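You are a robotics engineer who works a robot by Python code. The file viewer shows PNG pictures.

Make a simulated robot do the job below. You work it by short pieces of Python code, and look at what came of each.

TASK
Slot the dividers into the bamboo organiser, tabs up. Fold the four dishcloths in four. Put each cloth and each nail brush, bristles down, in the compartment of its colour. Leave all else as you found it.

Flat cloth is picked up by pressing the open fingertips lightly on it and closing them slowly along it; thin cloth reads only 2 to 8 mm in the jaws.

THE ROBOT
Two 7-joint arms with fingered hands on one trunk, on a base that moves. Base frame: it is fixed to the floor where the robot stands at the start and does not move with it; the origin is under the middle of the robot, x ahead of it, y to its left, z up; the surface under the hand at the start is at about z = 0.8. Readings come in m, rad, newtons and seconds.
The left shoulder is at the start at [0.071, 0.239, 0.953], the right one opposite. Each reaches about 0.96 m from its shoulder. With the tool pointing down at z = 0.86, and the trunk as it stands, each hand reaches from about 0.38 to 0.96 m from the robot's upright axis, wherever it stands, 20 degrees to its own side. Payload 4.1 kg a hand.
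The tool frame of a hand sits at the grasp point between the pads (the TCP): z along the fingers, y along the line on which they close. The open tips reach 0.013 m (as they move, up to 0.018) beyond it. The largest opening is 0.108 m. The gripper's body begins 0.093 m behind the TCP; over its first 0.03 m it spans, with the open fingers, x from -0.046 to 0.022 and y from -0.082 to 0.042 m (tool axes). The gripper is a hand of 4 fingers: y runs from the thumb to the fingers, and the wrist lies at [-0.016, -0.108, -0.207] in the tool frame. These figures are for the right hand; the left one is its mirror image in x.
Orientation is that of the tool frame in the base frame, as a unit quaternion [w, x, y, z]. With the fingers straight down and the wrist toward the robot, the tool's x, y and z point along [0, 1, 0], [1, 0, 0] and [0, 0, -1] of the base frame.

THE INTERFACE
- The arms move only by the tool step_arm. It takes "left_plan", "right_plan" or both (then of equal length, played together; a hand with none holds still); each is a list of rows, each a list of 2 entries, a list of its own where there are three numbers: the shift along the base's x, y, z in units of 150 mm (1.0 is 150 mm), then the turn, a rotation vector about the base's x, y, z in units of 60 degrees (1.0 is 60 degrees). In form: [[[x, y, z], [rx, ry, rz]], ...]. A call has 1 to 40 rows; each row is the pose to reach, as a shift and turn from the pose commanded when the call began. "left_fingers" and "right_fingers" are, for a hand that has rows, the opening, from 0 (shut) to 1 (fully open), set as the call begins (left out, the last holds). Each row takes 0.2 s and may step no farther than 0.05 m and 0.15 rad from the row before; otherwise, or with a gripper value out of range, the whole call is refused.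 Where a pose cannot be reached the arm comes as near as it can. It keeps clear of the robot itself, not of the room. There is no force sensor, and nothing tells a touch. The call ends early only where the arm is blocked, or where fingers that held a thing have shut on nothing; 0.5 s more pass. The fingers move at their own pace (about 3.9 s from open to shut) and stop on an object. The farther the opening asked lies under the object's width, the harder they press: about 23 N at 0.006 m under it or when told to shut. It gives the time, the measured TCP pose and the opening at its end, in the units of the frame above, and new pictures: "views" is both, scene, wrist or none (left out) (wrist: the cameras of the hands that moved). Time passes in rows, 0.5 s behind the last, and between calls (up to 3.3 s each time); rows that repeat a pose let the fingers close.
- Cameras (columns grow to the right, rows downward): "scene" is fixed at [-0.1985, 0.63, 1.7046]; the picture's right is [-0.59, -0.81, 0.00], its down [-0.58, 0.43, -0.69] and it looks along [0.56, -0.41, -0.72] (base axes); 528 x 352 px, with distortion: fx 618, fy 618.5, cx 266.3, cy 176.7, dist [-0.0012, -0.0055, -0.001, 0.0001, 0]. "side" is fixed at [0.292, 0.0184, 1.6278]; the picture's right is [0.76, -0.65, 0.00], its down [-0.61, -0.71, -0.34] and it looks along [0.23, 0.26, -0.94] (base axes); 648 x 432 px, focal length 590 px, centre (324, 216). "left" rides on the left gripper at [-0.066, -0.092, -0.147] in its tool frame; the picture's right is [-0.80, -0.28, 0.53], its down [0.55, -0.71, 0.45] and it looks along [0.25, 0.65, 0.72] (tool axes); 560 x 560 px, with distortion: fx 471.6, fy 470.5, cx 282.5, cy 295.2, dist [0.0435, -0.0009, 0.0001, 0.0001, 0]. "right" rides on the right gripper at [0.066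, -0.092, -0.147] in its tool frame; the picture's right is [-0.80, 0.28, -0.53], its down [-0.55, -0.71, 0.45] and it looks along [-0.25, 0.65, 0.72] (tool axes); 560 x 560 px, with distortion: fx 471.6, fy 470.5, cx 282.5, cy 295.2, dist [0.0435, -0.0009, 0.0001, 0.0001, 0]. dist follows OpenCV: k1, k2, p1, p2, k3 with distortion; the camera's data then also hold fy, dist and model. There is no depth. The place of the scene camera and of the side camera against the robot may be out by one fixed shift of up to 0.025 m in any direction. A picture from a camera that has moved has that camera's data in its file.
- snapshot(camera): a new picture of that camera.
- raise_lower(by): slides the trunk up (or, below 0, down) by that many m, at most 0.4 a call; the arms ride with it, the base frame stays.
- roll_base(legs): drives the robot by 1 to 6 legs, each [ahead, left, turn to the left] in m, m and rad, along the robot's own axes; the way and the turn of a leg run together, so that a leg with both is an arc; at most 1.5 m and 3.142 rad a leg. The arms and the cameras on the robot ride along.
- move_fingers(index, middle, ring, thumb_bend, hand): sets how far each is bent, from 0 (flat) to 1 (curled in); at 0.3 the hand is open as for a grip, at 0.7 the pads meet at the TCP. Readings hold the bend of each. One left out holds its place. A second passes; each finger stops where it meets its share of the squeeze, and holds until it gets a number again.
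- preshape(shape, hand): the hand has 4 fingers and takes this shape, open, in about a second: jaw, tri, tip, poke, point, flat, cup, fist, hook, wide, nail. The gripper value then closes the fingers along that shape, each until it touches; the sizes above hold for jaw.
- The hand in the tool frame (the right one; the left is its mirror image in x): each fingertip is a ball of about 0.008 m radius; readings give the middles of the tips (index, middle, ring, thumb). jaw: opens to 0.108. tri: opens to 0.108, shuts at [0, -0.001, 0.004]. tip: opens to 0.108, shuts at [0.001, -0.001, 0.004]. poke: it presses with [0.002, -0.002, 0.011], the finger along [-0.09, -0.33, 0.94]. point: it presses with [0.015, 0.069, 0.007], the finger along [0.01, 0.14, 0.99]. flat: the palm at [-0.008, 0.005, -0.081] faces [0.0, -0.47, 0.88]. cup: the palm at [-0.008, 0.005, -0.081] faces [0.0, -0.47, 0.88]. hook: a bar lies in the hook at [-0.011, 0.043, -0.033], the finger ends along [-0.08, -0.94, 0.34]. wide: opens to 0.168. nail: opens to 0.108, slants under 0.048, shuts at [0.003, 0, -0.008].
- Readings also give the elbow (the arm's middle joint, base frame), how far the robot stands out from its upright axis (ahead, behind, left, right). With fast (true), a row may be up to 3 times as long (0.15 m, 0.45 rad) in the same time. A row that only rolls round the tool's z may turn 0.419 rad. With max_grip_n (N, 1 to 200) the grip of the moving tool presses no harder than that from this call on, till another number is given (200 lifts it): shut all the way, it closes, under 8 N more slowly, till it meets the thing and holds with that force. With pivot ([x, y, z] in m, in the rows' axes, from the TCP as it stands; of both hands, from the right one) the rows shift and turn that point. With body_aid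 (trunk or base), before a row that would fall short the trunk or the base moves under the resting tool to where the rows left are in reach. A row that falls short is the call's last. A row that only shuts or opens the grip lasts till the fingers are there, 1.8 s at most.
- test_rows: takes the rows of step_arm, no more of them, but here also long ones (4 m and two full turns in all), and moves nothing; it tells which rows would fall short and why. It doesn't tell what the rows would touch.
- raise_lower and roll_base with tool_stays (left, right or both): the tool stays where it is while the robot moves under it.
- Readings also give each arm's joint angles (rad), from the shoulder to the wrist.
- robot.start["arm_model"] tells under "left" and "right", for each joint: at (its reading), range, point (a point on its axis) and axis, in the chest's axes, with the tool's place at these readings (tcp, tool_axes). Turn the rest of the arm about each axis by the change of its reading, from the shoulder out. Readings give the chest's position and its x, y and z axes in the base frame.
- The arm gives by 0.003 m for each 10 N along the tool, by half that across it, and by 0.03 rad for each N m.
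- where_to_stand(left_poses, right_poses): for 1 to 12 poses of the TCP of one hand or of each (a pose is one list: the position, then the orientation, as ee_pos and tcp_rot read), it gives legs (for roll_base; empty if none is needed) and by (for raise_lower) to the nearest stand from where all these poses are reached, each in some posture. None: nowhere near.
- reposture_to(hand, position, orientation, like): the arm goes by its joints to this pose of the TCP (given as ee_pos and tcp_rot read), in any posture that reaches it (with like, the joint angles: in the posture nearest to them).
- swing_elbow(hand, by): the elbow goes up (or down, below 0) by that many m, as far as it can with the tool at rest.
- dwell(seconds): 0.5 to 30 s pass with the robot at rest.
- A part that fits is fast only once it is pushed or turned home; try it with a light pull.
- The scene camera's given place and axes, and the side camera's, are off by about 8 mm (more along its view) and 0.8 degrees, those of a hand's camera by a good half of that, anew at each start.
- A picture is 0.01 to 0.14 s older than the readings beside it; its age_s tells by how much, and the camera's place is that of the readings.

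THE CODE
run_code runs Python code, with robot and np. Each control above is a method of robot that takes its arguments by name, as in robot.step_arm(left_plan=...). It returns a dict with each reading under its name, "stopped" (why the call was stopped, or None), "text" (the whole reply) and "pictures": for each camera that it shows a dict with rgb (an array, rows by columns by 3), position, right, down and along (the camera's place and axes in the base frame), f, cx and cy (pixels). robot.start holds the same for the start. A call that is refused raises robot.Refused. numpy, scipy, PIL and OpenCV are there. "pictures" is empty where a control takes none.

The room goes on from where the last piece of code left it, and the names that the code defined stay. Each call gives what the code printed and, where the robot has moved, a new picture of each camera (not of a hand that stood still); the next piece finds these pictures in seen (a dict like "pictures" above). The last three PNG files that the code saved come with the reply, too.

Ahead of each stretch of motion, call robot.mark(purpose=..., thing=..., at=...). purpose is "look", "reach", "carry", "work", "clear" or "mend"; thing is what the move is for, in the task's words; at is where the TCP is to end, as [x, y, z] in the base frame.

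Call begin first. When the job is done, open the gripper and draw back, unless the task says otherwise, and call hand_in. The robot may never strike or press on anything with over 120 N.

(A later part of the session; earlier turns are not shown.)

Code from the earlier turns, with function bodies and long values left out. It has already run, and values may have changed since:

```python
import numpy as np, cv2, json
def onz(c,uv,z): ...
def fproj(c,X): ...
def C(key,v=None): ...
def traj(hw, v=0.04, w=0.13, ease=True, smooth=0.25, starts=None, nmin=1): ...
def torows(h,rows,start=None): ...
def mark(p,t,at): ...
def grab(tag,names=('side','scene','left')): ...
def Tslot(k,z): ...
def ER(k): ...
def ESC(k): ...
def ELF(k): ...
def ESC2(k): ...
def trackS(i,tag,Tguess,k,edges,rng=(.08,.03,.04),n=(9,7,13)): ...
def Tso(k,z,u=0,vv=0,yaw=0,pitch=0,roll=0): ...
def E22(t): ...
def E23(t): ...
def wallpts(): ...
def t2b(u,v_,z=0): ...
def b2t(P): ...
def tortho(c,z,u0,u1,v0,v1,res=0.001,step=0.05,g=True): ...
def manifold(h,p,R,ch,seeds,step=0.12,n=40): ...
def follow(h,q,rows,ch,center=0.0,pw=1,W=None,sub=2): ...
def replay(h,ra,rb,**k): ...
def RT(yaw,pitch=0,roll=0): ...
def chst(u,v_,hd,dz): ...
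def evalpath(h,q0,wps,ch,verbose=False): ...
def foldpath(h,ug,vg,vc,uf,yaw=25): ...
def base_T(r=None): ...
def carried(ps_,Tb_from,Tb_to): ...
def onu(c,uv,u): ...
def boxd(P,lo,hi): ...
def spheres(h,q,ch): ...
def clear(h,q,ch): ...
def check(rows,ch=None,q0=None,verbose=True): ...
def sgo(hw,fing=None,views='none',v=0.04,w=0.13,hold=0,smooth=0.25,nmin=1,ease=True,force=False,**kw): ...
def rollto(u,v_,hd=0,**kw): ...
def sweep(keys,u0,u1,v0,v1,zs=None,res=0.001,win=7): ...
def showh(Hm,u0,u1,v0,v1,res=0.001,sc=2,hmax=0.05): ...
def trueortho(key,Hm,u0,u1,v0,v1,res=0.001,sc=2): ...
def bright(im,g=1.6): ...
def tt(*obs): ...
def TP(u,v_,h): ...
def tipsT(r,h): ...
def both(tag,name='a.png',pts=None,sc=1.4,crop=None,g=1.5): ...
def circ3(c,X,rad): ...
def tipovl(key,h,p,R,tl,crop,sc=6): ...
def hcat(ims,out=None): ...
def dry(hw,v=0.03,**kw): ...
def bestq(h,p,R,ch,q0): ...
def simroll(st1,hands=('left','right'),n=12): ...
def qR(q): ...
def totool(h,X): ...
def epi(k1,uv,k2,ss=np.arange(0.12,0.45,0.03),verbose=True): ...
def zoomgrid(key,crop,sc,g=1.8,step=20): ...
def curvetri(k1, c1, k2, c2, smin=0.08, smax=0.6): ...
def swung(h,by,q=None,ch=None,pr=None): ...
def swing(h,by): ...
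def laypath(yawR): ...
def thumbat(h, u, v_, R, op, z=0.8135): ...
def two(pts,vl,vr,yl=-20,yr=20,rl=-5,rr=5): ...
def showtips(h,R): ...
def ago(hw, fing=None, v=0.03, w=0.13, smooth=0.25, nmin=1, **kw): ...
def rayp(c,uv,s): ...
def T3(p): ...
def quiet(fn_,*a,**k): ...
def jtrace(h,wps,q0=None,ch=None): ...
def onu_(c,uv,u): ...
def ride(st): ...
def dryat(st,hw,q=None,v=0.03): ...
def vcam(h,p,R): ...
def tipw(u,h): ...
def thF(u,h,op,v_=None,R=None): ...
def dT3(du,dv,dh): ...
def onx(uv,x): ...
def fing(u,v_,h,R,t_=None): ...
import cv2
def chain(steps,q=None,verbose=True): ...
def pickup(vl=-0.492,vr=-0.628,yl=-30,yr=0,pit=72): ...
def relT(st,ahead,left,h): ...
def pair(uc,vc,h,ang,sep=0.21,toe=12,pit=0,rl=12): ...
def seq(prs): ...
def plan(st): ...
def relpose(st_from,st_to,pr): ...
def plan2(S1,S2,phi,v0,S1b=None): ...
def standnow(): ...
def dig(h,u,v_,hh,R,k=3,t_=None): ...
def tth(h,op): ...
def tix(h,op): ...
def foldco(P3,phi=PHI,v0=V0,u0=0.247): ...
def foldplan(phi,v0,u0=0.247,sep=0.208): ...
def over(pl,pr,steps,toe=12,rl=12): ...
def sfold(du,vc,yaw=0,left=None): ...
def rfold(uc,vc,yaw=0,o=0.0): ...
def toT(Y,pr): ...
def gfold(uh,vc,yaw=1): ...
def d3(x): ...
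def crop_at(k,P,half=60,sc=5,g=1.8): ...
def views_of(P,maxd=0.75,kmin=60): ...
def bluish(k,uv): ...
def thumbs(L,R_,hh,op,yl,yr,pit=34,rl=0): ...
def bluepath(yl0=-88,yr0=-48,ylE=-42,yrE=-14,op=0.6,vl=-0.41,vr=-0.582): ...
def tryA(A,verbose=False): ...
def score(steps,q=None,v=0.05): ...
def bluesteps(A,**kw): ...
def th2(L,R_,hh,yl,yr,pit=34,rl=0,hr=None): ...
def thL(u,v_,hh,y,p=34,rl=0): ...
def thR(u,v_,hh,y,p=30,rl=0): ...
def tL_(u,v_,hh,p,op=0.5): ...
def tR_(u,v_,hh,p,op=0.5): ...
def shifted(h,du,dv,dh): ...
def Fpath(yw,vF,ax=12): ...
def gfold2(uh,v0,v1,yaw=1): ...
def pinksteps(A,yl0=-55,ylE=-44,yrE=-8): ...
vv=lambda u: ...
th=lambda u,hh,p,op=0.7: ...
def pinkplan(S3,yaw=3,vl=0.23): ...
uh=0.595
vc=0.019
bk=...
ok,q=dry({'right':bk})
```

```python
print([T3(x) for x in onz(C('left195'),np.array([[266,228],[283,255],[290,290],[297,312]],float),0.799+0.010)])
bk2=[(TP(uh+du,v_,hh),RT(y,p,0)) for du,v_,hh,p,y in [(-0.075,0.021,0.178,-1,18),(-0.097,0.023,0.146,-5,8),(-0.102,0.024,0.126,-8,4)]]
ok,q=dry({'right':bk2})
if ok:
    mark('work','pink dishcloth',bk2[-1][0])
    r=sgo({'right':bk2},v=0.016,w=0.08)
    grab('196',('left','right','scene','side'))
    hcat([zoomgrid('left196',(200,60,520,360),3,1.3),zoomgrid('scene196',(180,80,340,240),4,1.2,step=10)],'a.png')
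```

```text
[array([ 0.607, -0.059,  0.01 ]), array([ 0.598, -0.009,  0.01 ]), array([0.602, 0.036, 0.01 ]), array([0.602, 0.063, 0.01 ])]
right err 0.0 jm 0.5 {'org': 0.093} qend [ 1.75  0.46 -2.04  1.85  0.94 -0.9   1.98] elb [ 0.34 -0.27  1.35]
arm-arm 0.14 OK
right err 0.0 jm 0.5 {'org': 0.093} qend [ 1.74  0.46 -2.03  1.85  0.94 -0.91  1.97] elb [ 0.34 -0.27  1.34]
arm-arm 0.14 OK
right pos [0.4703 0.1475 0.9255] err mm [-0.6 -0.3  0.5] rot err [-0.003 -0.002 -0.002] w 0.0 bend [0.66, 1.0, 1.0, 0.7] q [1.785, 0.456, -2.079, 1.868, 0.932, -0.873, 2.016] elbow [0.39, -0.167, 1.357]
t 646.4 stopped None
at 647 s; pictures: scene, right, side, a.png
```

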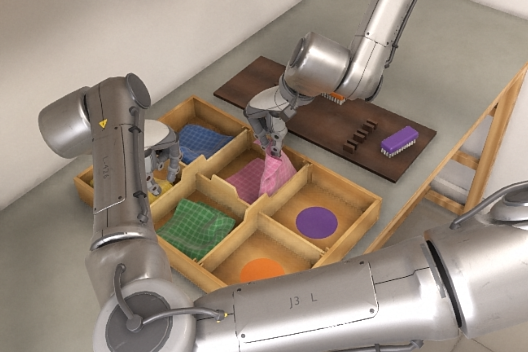

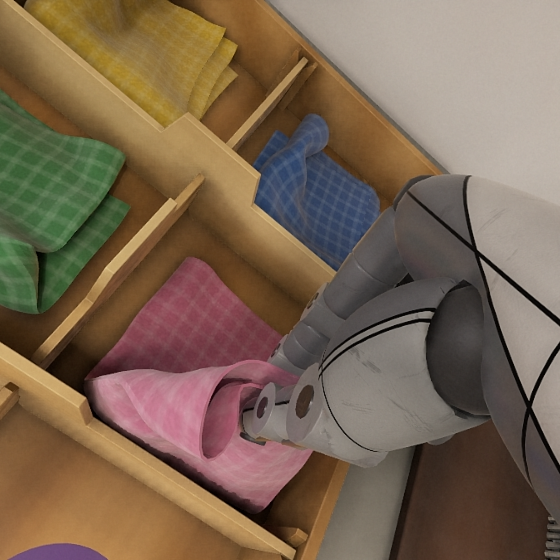

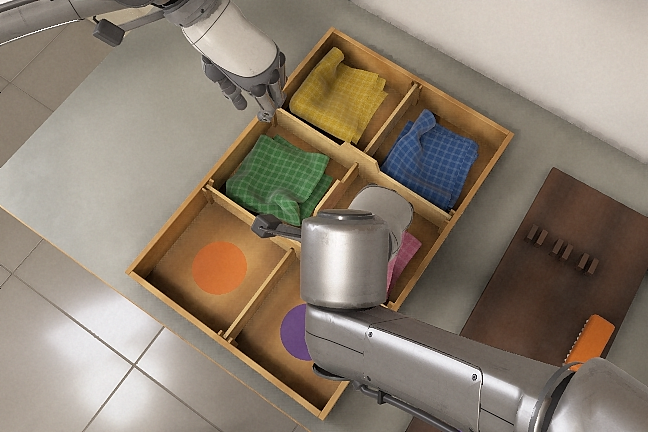

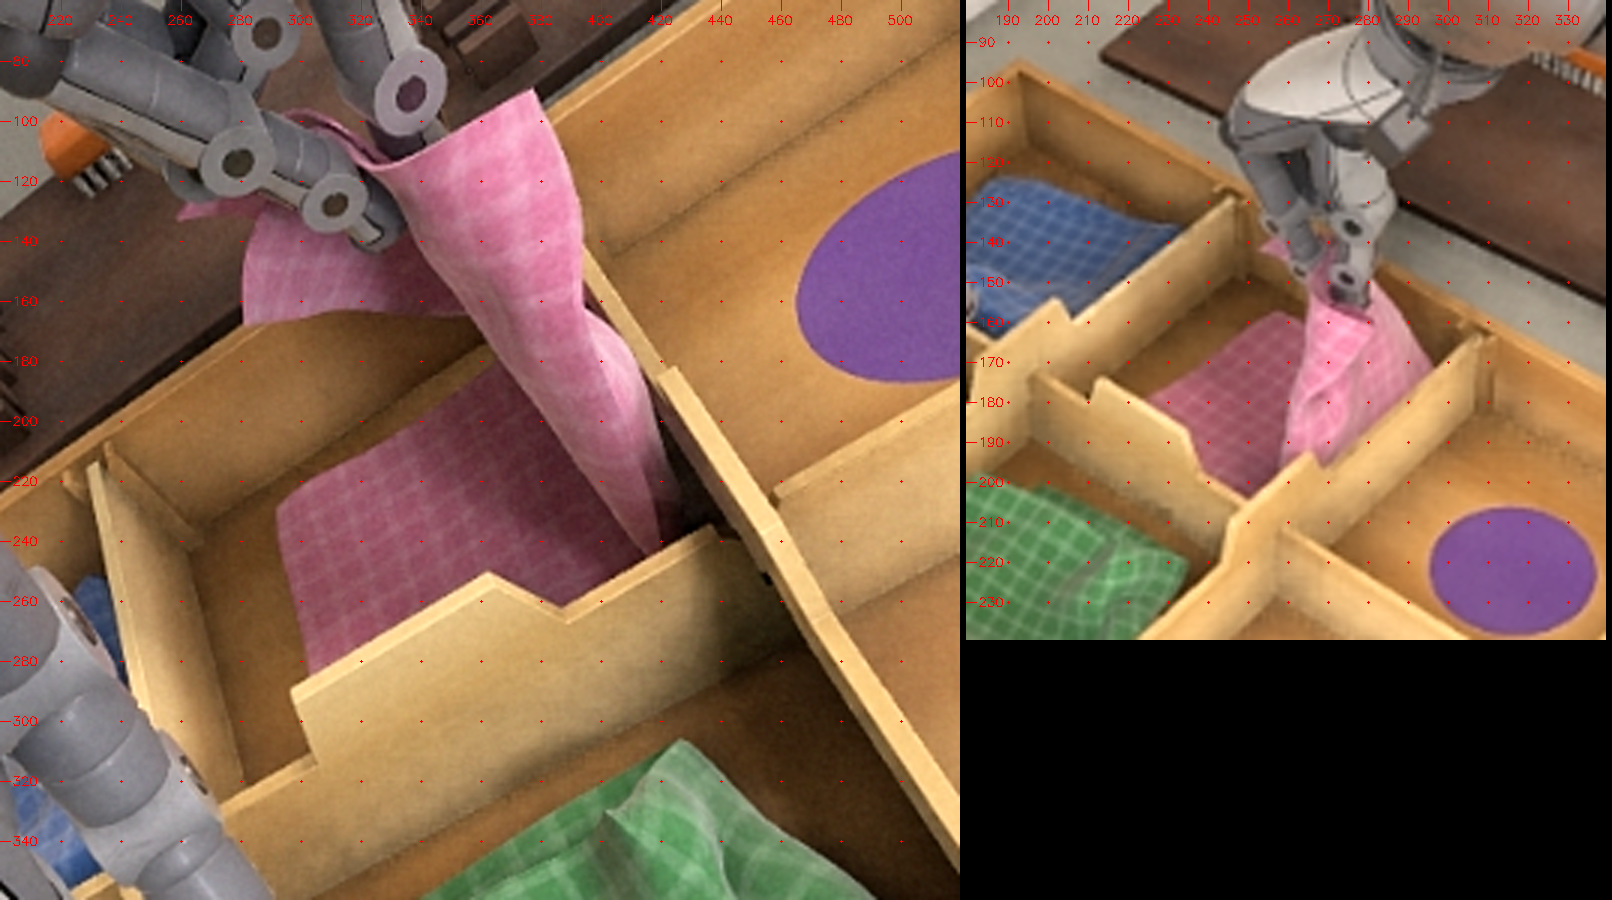

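```python
hcat([zoomgrid('side196',(340,160,470,320),5,1.2,step=10),zoomgrid('scene196',(235,120,305,200),10,1.2,step=10)],'a.png')
print('lower hem',[T3(x) for x in onz(C('left196'),np.array([[292,229],[302,285],[335,201],[365,181]],float),0.799+0.010)])
print('lower hem R',[T3(x) for x in onz(C('right196'),np.array([[192,257],[283,340],[86,380]],float),0.799+0.010)])
for uv in [(281,168),(259,132)]:
    X=epi('left196',uv,'scene196',np.array([0.28,0.31,0.34,0.37,0.40]),False)
    print(uv,[ (T3(x),np.round(fproj(C('scene196'),x[None])[0]),np.round(fproj(C('side196'),x[None])[0])) for x in X])
```

```text
lower hem [array([ 0.58 , -0.034,  0.01 ]), array([0.589, 0.038, 0.01 ]), array([ 0.529, -0.034,  0.01 ]), array([ 0.496, -0.034,  0.01 ])]
lower hem R [array([0.591, 0.081, 0.01 ]), array([ 0.582, -0.005,  0.01 ]), array([0.486, 0.086, 0.01 ])]
(281, 168) [(array([0.526, 0.092, 0.161]), array([233., 149.]), array([329., 186.])), (array([0.53 , 0.068, 0.145]), array([240., 147.]), array([347., 199.])), (array([0.535, 0.043, 0.128]), array([247., 145.]), array([365., 211.])), (array([0.54 , 0.018, 0.112]), array([254., 144.]), array([381., 222.])), (array([ 0.544, -0.006,  0.095]), array([261., 142.]), array([398., 233.]))]
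(259, 132) [(array([0.525, 0.08 , 0.181]), array([237., 137.]), array([337., 186.])), (array([0.529, 0.054, 0.166]), array([245., 134.]), array([356., 199.])), (array([0.534, 0.028, 0.152]), array([252., 132.]), array([375., 211.])), (array([0.539, 0.002, 0.137]), array([260., 129.]), array([393., 223.])), (array([ 0.543, -0.023,  0.123]), array([266., 127.]), array([411., 235.]))]
at 647 s; pictures: a.png
```

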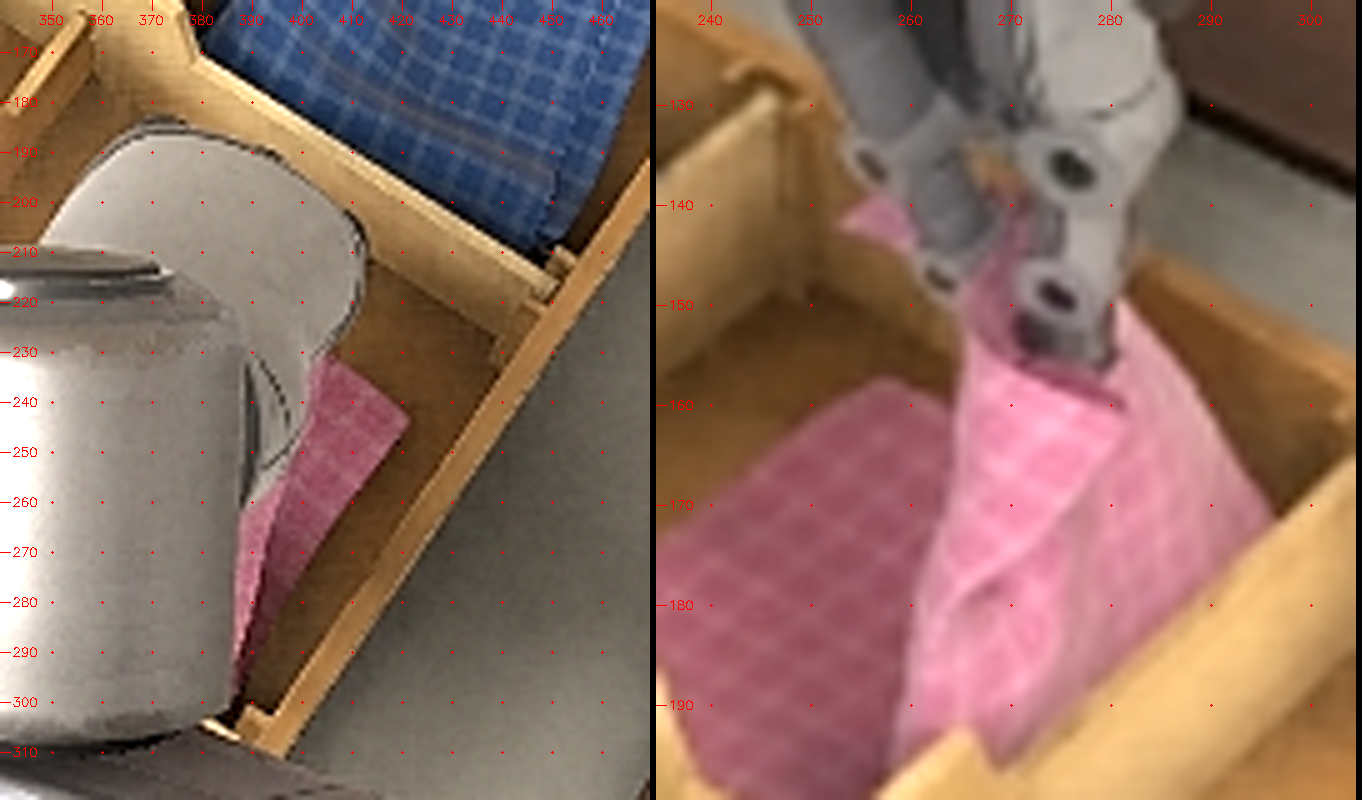

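```python
hcat([zoomgrid('side192',(380,90,500,230),5,1.2,step=10),zoomgrid('right192',(330,400,470,540),5,1.3,step=10)],'a.png')
for uv in [(423,452),(437,508)]:
    X=epi('right192',uv,'side192',np.array([0.16,0.18,0.20,0.22,0.24]),False)
    print(uv,[ (T3(x),np.round(fproj(C('side192'),x[None])[0])) for x in X])
print(fproj(C('side192'),TP(0.565,-0.013,0.105)[None]))
```

```text
(423, 452) [(array([ 0.551, -0.005,  0.369]), array([436., 132.])), (array([ 0.565, -0.016,  0.361]), array([454., 131.])), (array([ 0.58 , -0.028,  0.354]), array([471., 129.])), (array([ 0.595, -0.039,  0.347]), array([488., 127.])), (array([ 0.609, -0.05 ,  0.339]), array([504., 125.]))]
(437, 508) [(array([ 0.539, -0.013,  0.361]), array([437., 150.])), (array([ 0.553, -0.026,  0.353]), array([454., 150.])), (array([ 0.566, -0.038,  0.345]), array([471., 150.])), (array([ 0.58 , -0.051,  0.337]), array([488., 150.])), (array([ 0.593, -0.063,  0.329]), array([504., 150.]))]
[[411.3512 221.7346]]
at 647 s; pictures: a.png
```

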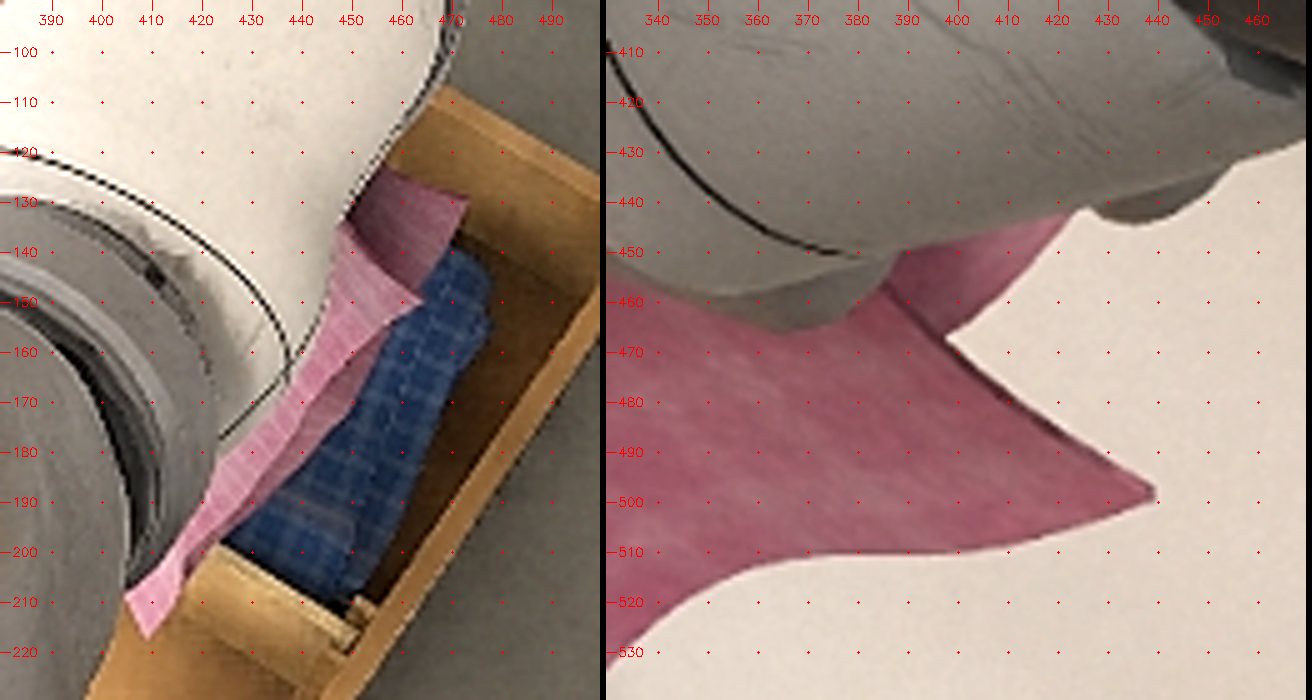

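```python
hw={'right':[(TP(0.478,0.024,0.140),RT(-12,30,0))]}
ok,q=dry(hw)
if ok:
    mark('mend','pink dishcloth',hw['right'][-1][0])
    r=sgo(hw,v=0.016,w=0.1)
    grab('197',('left','right','scene','side'))
    hcat([zoomgrid('left197',(200,20,520,320),3,1.3),zoomgrid('scene197',(200,80,360,240),4,1.2,step=10)],'a.png')
```

```text
right err 0.0 jm 0.28 {'org': 0.095} qend [ 1.65  0.26 -2.14  1.98  0.46 -1.72  2.61] elb [ 0.35 -0.21  1.28]
arm-arm 0.142 OK
right err 0.0 jm 0.28 {'org': 0.095} qend [ 1.64  0.26 -2.13  1.98  0.45 -1.73  2.6 ] elb [ 0.35 -0.21  1.28]
arm-arm 0.142 OK
right pos [0.4563 0.1431 0.9393] err mm [-0.1 -1.   0.3] rot err [-0.003 -0.003 -0.003] w 0.0 bend [0.67, 1.0, 1.0, 0.7] q [1.646, 0.265, -2.133, 1.991, 0.456, -1.738, 2.606] elbow [0.385, -0.115, 1.281]
t 649.1 stopped None
at 650 s; pictures: scene, right, side, a.png
```

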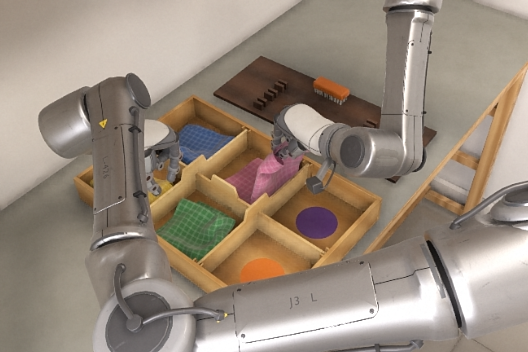

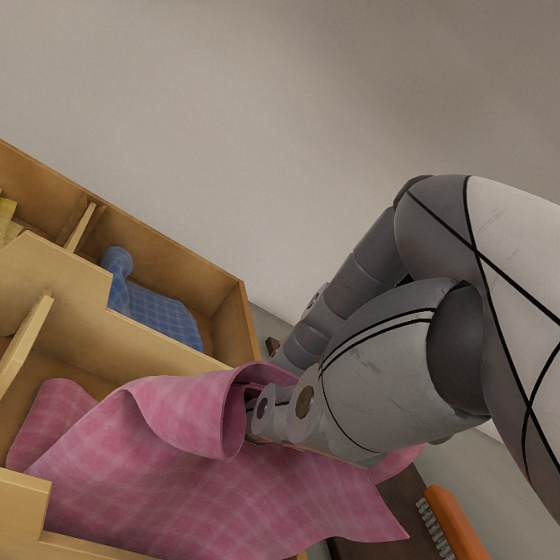

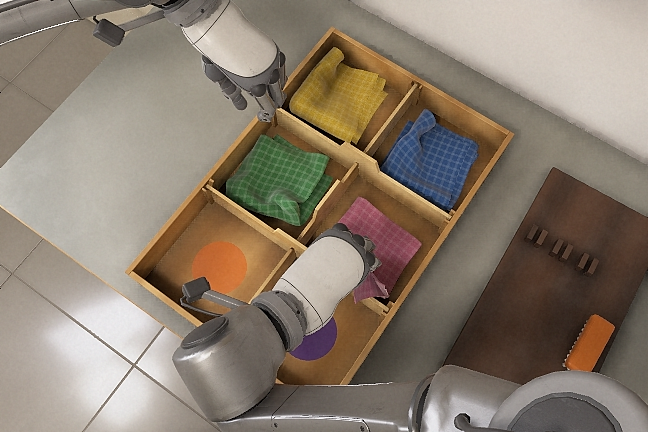

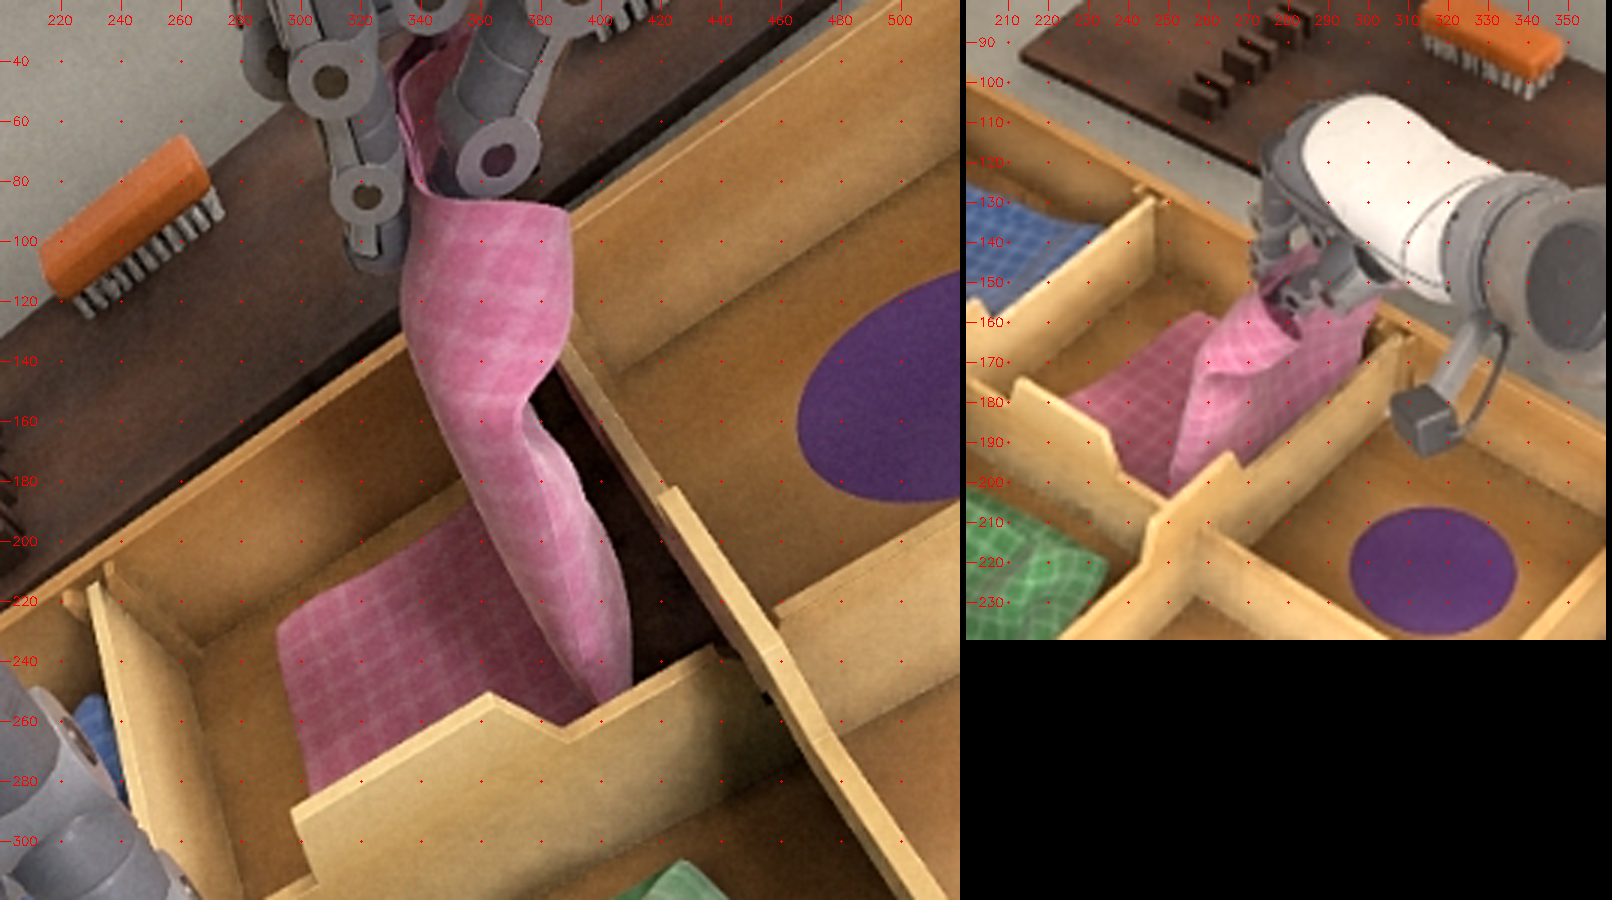

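```python
fw=[(TP(0.497,0.024,0.122),RT(-12,16,0)),(TP(0.521,0.025,0.102),RT(-11,2,0)),(TP(0.544,0.026,0.079),RT(-9,-12,0)),(TP(0.560,0.026,0.055),RT(-6,-22,0))]
ok,q=dry({'right':fw})
print(robot.test_rows(right_plan=torows('right',traj({'right':fw},0.016,0.1)['right']))['text'][:200])
mark('work','pink dishcloth',fw[-1][0])
r=sgo({'right':fw},v=0.016,w=0.1,force=True)
grab('198',('left','right','scene','side'))
hcat([zoomgrid('left198',(180,60,500,360),3,1.3),zoomgrid('scene198',(190,100,330,240),5,1.2,step=10)],'a.png')
```

```text
right err 0.0 jm 0.32 {'table': 0.096, 'org': 0.016} qend [ 1.53  0.29 -1.86  1.29  1.39 -0.95  1.49] elb [ 0.35 -0.23  1.25]
arm-arm 0.076 OK
every row is in reach
right fingertips at the last pose, as now bent (base frame): [[0.537, 0.169, 0.848], [0.558, 0.161, 0.913], [0.562, 0.142, 0.921], [0.524, 0.166, 0.853]]
right err 0.0 jm 0.31 {'table': 0.096, 'org': 0.016} qend [ 1.52  0.29 -1.85  1.29  1.38 -0.96  1.49] elb [ 0.34 -0.23  1.24]
arm-arm 0.076 OK
right pos [0.5348 0.1663 0.854 ] err mm [-0.4 -0.4 -0. ] rot err [0.002 0.006 0.   ] w 0.0 bend [0.66, 1.0, 1.0, 0.7] q [1.557, 0.298, -1.888, 1.316, 1.414, -0.927, 1.504] elbow [0.389, -0.132, 1.255]
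t 652.6 stopped None
at 653 s; pictures: scene, right, side, a.png
```

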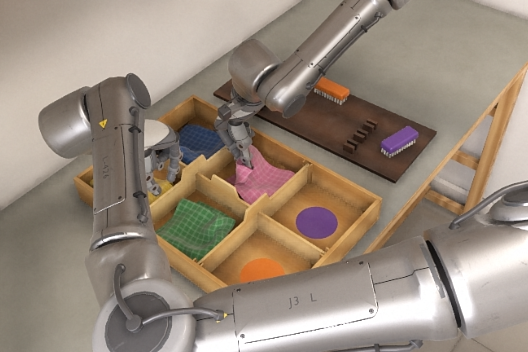

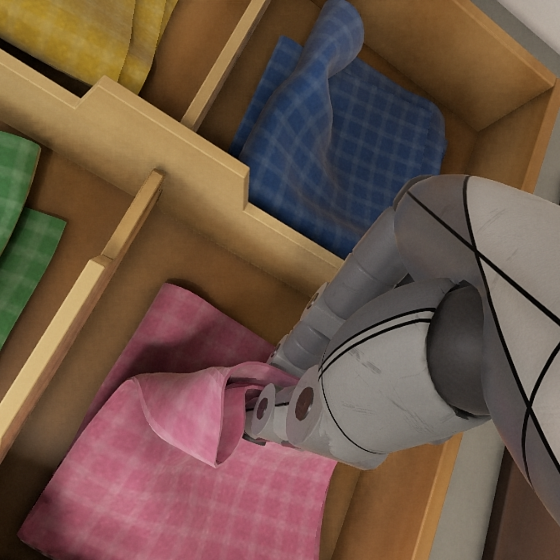

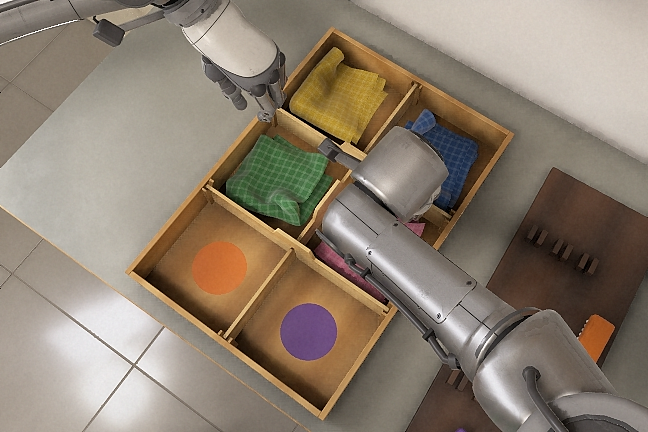

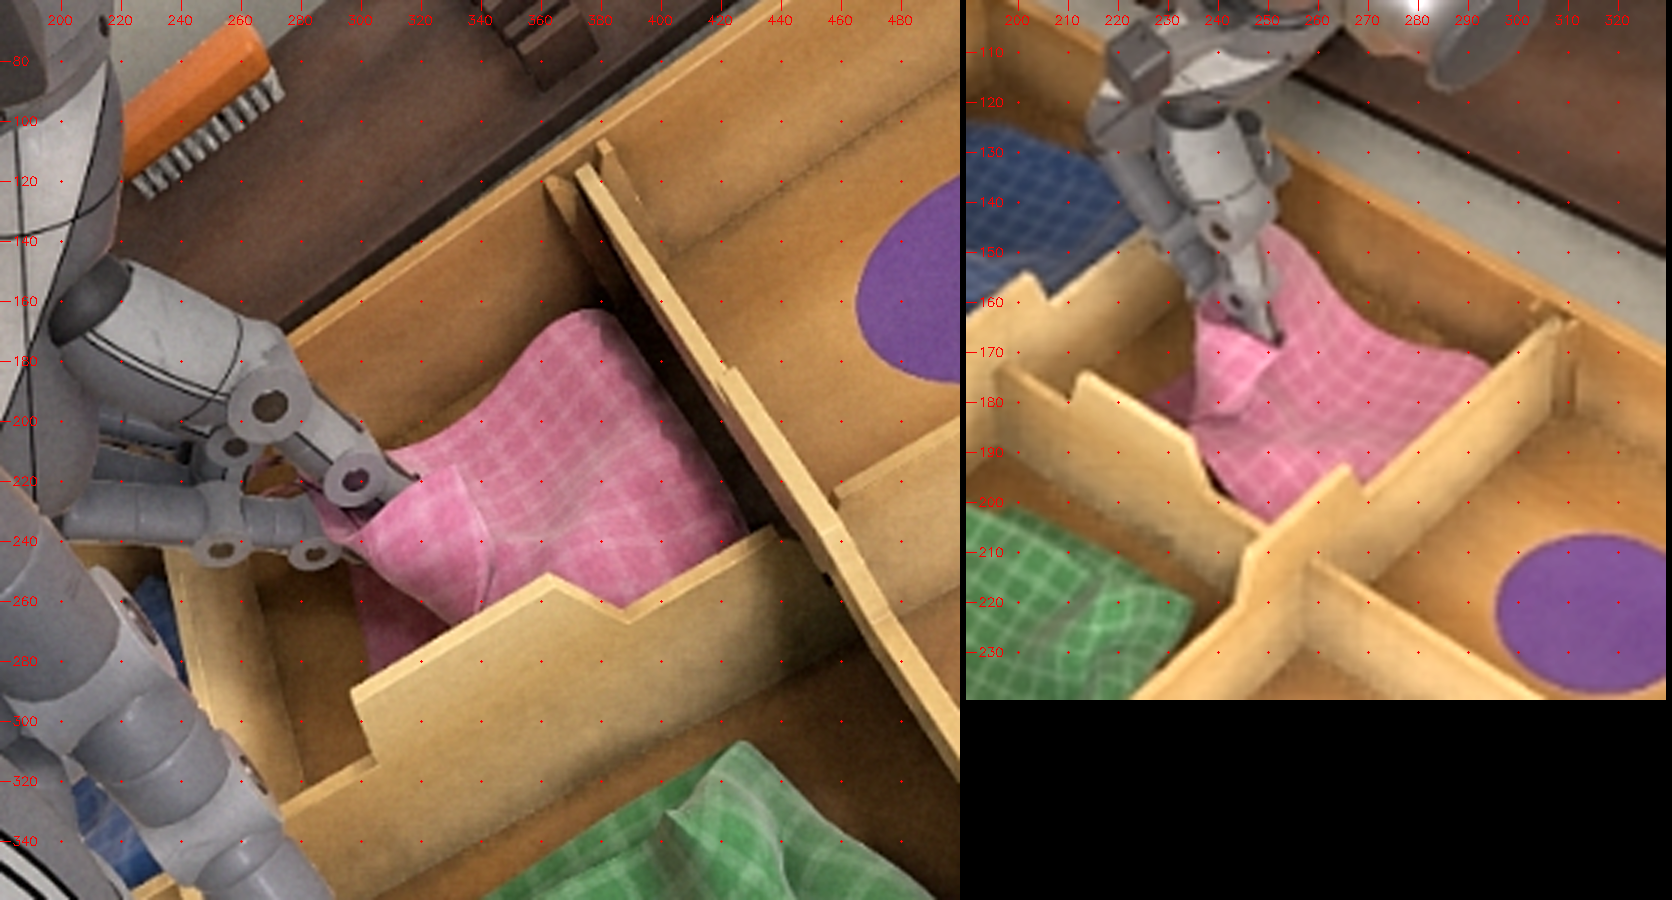

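```python
rel=[(TP(0.560,0.026,0.062),RT(-5,-24,0))]
sw=[(TP(0.577,0.028,0.072),RT(-3,-24,0)),(TP(0.592,0.028,0.096),RT(0,-16,0)),(TP(0.565,0.02,0.14),RT(4,0,0))]
ok,q=dry({'right':rel+sw})
mark('clear','pink dishcloth',sw[-1][0])
r=sgo({'right':rel},fing={'right':0.2},nmin=4,force=True)
r=sgo({'right':sw},v=0.016,w=0.1,force=True)
grab('199',('left','right','scene','side'))
hcat([zoomgrid('left199',(180,60,500,360),3,1.3),zoomgrid('scene199',(190,100,330,240),5,1.2,step=10)],'a.png')
```

```text
right err 0.0 jm 0.59 {'org': 0.021} qend [ 1.68  0.47 -1.97  1.7   0.82 -0.92  1.9 ] elb [ 0.34 -0.28  1.32]
arm-arm 0.069 OK
right err 0.0 jm 0.68 {'table': 0.096, 'org': 0.016} qend [ 1.55  0.29 -1.86  1.27  1.47 -0.96  1.42] elb [ 0.35 -0.22  1.25]
arm-arm 0.074 OK
right pos [0.5354 0.1665 0.8604] err mm [ 0.2 -0.2 -0.6] rot err [ 0.    -0.006 -0.   ] w 0.0218 bend [0.61, 0.93, 0.95, 0.62] q [1.559, 0.297, -1.868, 1.293, 1.461, -0.946, 1.438] elbow [0.389, -0.131, 1.257]
t 653.9 stopped None
right err 0.0 jm 0.61 {'org': 0.024} qend [ 1.66  0.48 -1.95  1.7   0.82 -0.93  1.88] elb [ 0.34 -0.28  1.31]
arm-arm 0.069 OK
right pos [0.5416 0.1622 0.9387] err mm [ 0.   0.  -0.3] rot err [ 0.004 -0.001 -0.002] w 0.0218 bend [0.61, 0.93, 0.95, 0.62] q [1.662, 0.482, -1.955, 1.71, 0.806, -0.935, 1.897] elbow [0.399, -0.187, 1.316]
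t 656.0 stopped None
at 656 s; pictures: scene, right, side, a.png
```

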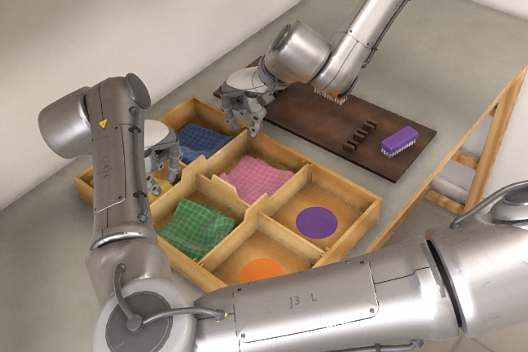

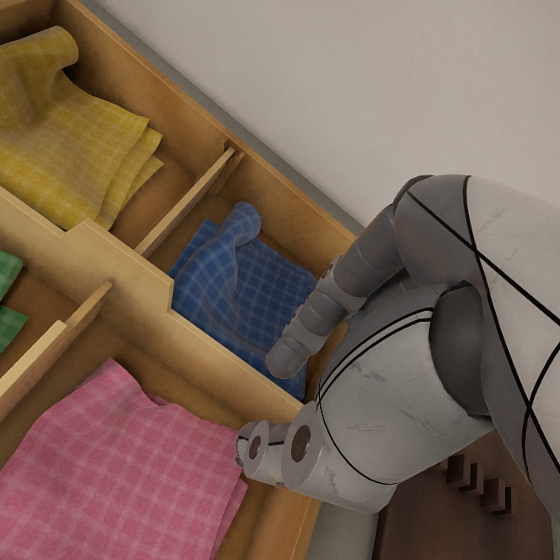

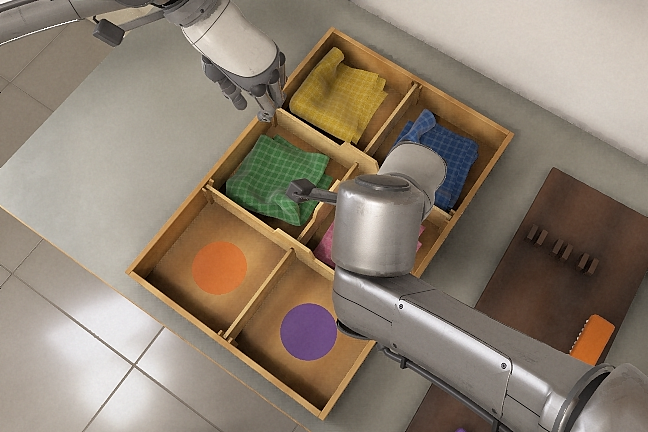

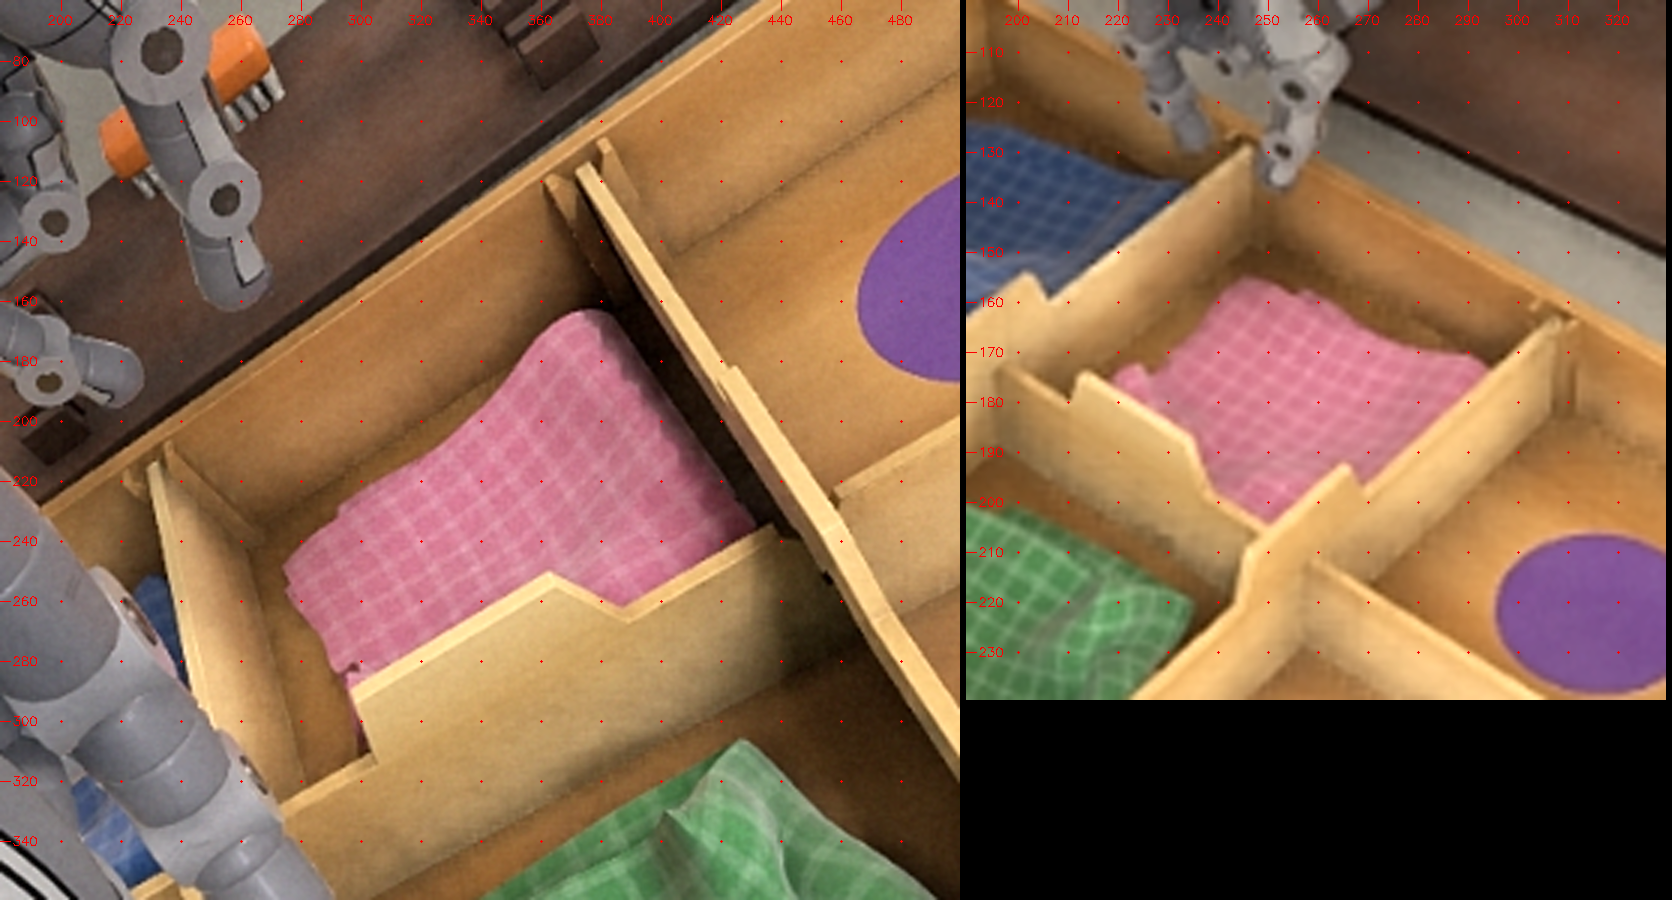

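```python
ims=[tortho(C('side179'),0.84,0.30,0.70,-0.40,-0.18,res=0.0005,step=0.02),tortho(C('scene179'),0.84,0.30,0.70,-0.40,-0.18,res=0.0005,step=0.02),tortho(C('left197'),0.84,0.30,0.70,-0.40,-0.18,res=0.0005,step=0.02),tortho(C('left191'),0.84,0.30,0.70,-0.40,-0.18,res=0.0005,step=0.02)]
hcat(ims,'a.png')
hcat([zoomgrid('left197',(200,50,290,140),7,1.2,step=10),zoomgrid('side179',(550,300,630,390),7,1.1,step=10),zoomgrid('scene179',(300,65,365,115),9,1.1,step=10)],'b.png')
```

```text
at 656 s; pictures: a.png, b.png
```

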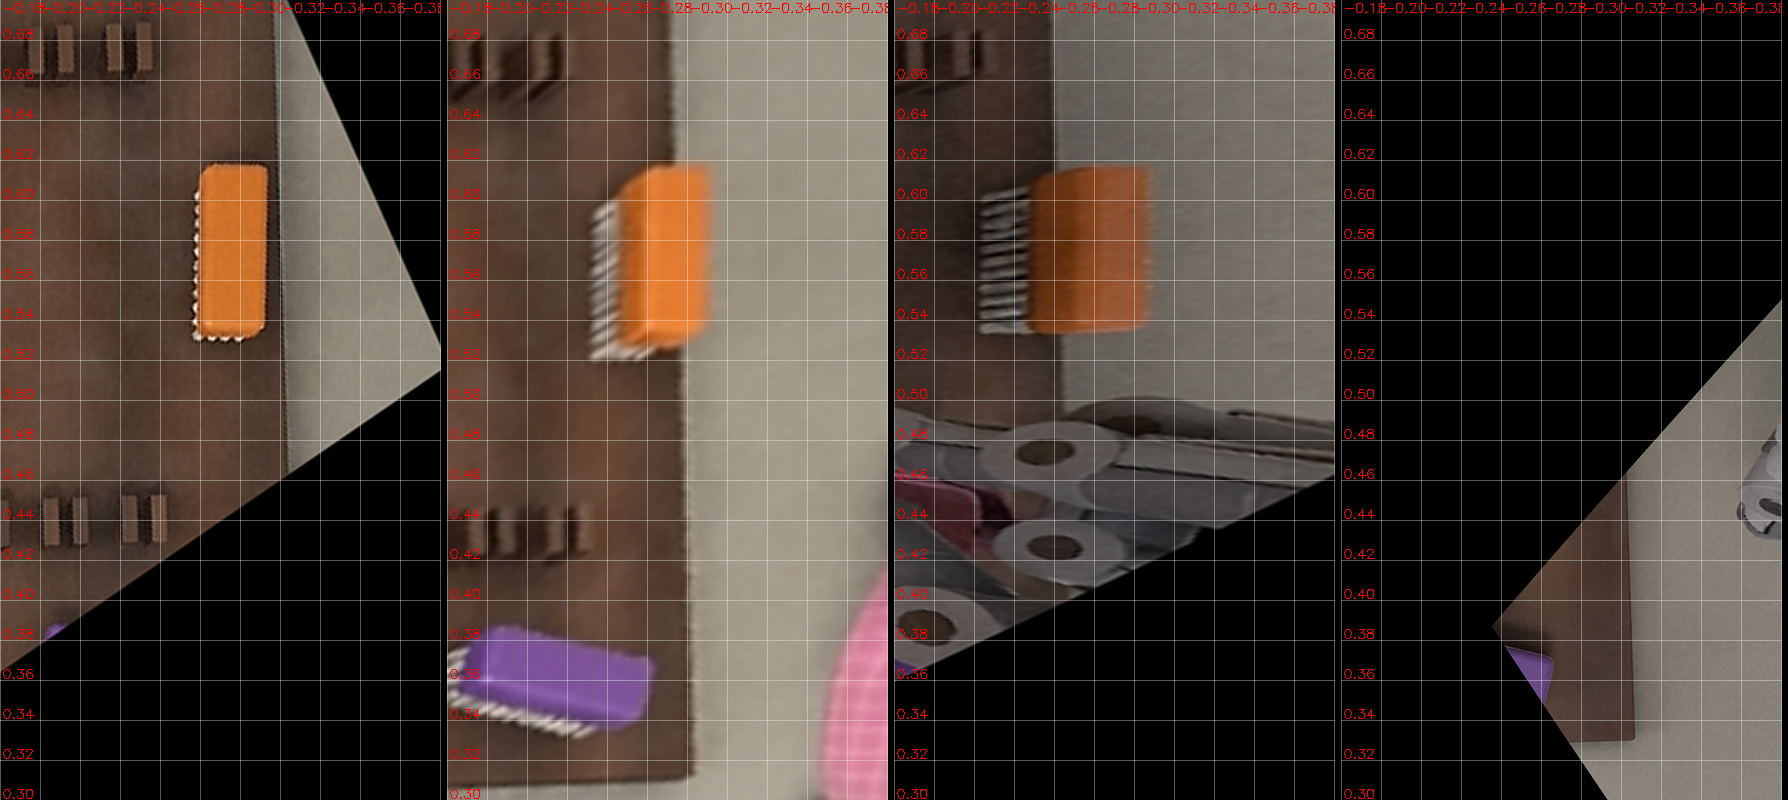

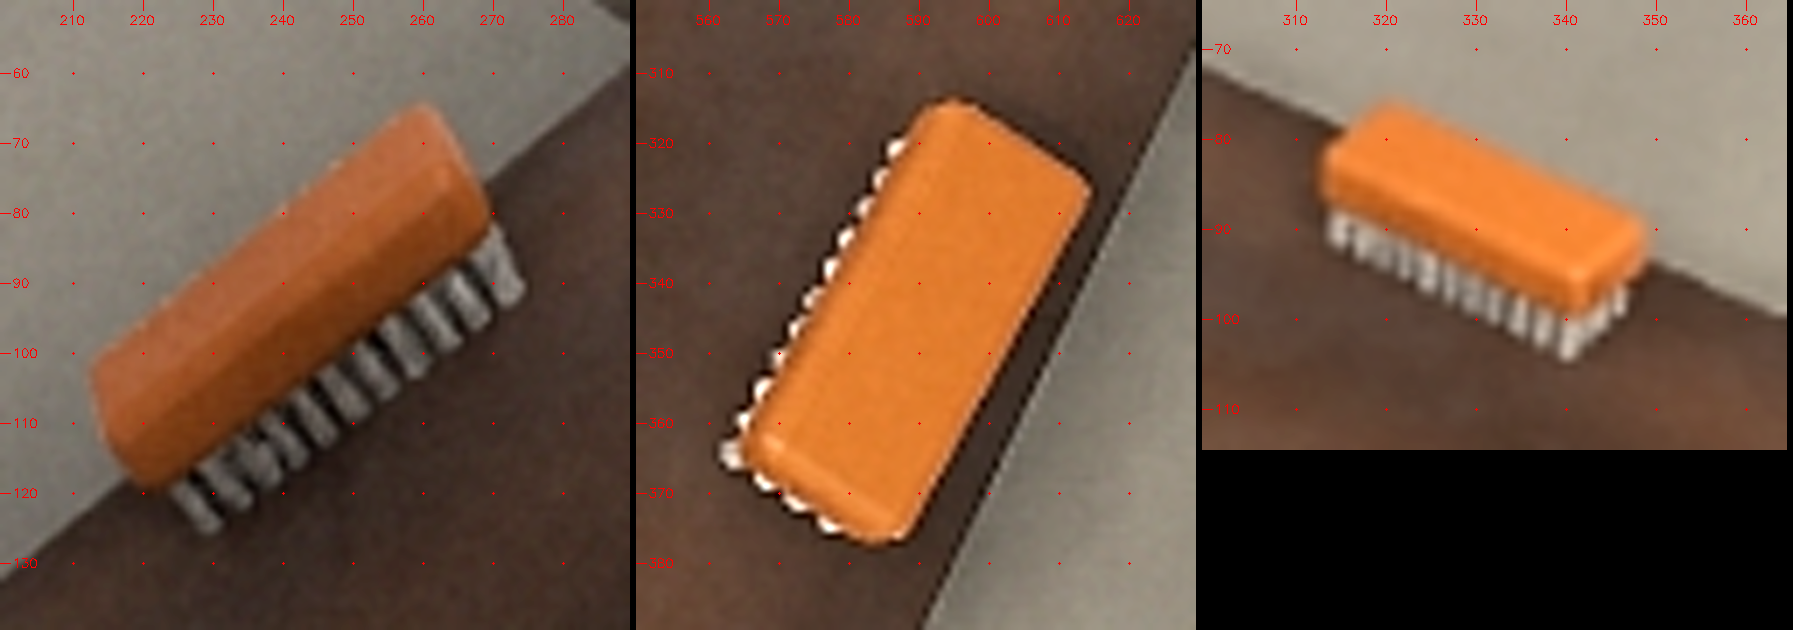

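```python
from scipy.optimize import least_squares
from scipy.spatial import ConvexHull
def bmask(rgb,col):
    hsv=cv2.cvtColor(rgb,cv2.COLOR_RGB2HSV).astype(int); H,S,Vv=hsv[...,0],hsv[...,1],hsv[...,2]
    return ((H>=5)&(H<=16)&(S>135)&(Vv>95)) if col=='o' else ((H>=125)&(H<=150)&(S>70)&(Vv>40))
def boxpts(x,r=0.004):
    u,v_,yw,L,W,hb,ht=x; a=np.radians(yw); e=np.array([np.cos(a),np.sin(a)]); n=np.array([-e[1],e[0]]); P=[]
    dirs=[d/np.linalg.norm(d) for d in np.array([[1,0,0],[0,1,0],[0,0,1],[1,1,0],[1,0,1],[0,1,1],[1,1,1]],float)]
    for sx in(-1,1):
        for sy in(-1,1):
            for sz in(-1,1):
                for d in dirs:
                    p=np.array([u,v_])+e*sx*(L/2-r+r*d[0])+n*sy*(W/2-r+r*d[1]); P.append(TP(p[0],p[1],(hb+ht)/2+sz*((ht-hb)/2-r+r*d[2])))
    return np.array(P)
def contour(key,col,x0):
    c=C(key); m=bmask(np.ascontiguousarray(c['rgb']),col).astype(np.uint8); P=fproj(c,boxpts(x0)); ctr=P.mean(0)
    roi=np.zeros_like(m); cv2.fillConvexPoly(roi,cv2.convexHull(P.astype(np.int32)),1); roi=cv2.dilate(roi,np.ones((17,17),np.uint8)); m=m*roi
    cs,_=cv2.findContours(m,cv2.RETR_EXTERNAL,cv2.CHAIN_APPROX_NONE)
    if not cs: return None
    cc=max(cs,key=cv2.contourArea)[:,0].astype(float); Hh,Ww=m.shape
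    return cc[(cc[:,0]>1)&(cc[:,1]>1)&(cc[:,0]<Ww-2)&(cc[:,1]<Hh-2)]
def fitbox(keys,col,x0,fix=None):
    D={k:contour(k,col,x0) for k in keys}; D={k:d for k,d in D.items() if d is not None and len(d)>20}; Cs={k:C(k) for k in D}
    def f(x,per=False):
        out=[]
        for k,d in D.items():
            eq=ConvexHull(fproj(Cs[k],boxpts(x))).equations; out.append((d@eq[:,:2].T+eq[:,2]).max(1)+0.5)
        if per: return {k:round(float(np.sqrt((o**2).mean())),2) for k,o in zip(D,out)}
        o=np.concatenate(out)
        return o if fix is None else np.r_[o,(x[3:]-fix)*1e4]
    s=least_squares(f,x0,x_scale=[.01,.01,5,.01,.01,.01,.01],loss='soft_l1'); print(np.round(s.x,4),f(s.x,True)); return s.x
xo=fitbox(['side179','scene179','left197','right187','right190','right189'],'o',np.array([0.577,-0.298,-1,0.083,0.031,0.026,0.042]))
xp=fitbox(['side179','scene179','left187','left191','left193','right187','left160','left162'],'p',np.array([0.363,-0.246,78,0.083,0.031,0.026,0.042]),fix=xo[3:])
```

```text
[ 0.5774 -0.2982 -1.799   0.0858  0.0334  0.0261  0.038 ] {'side179': 0.55, 'scene179': 0.69, 'left197': 1.46, 'right187': 2.15, 'right190': 2.59, 'right189': 1.89}
[ 0.3652 -0.2428 76.5301  0.0859  0.032   0.0246  0.0393] {'scene179': 0.37, 'left187': 0.54, 'left191': 0.32, 'left193': 0.9, 'right187': 2.25}
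at 656 s; pictures: none, as the robot has not moved
```

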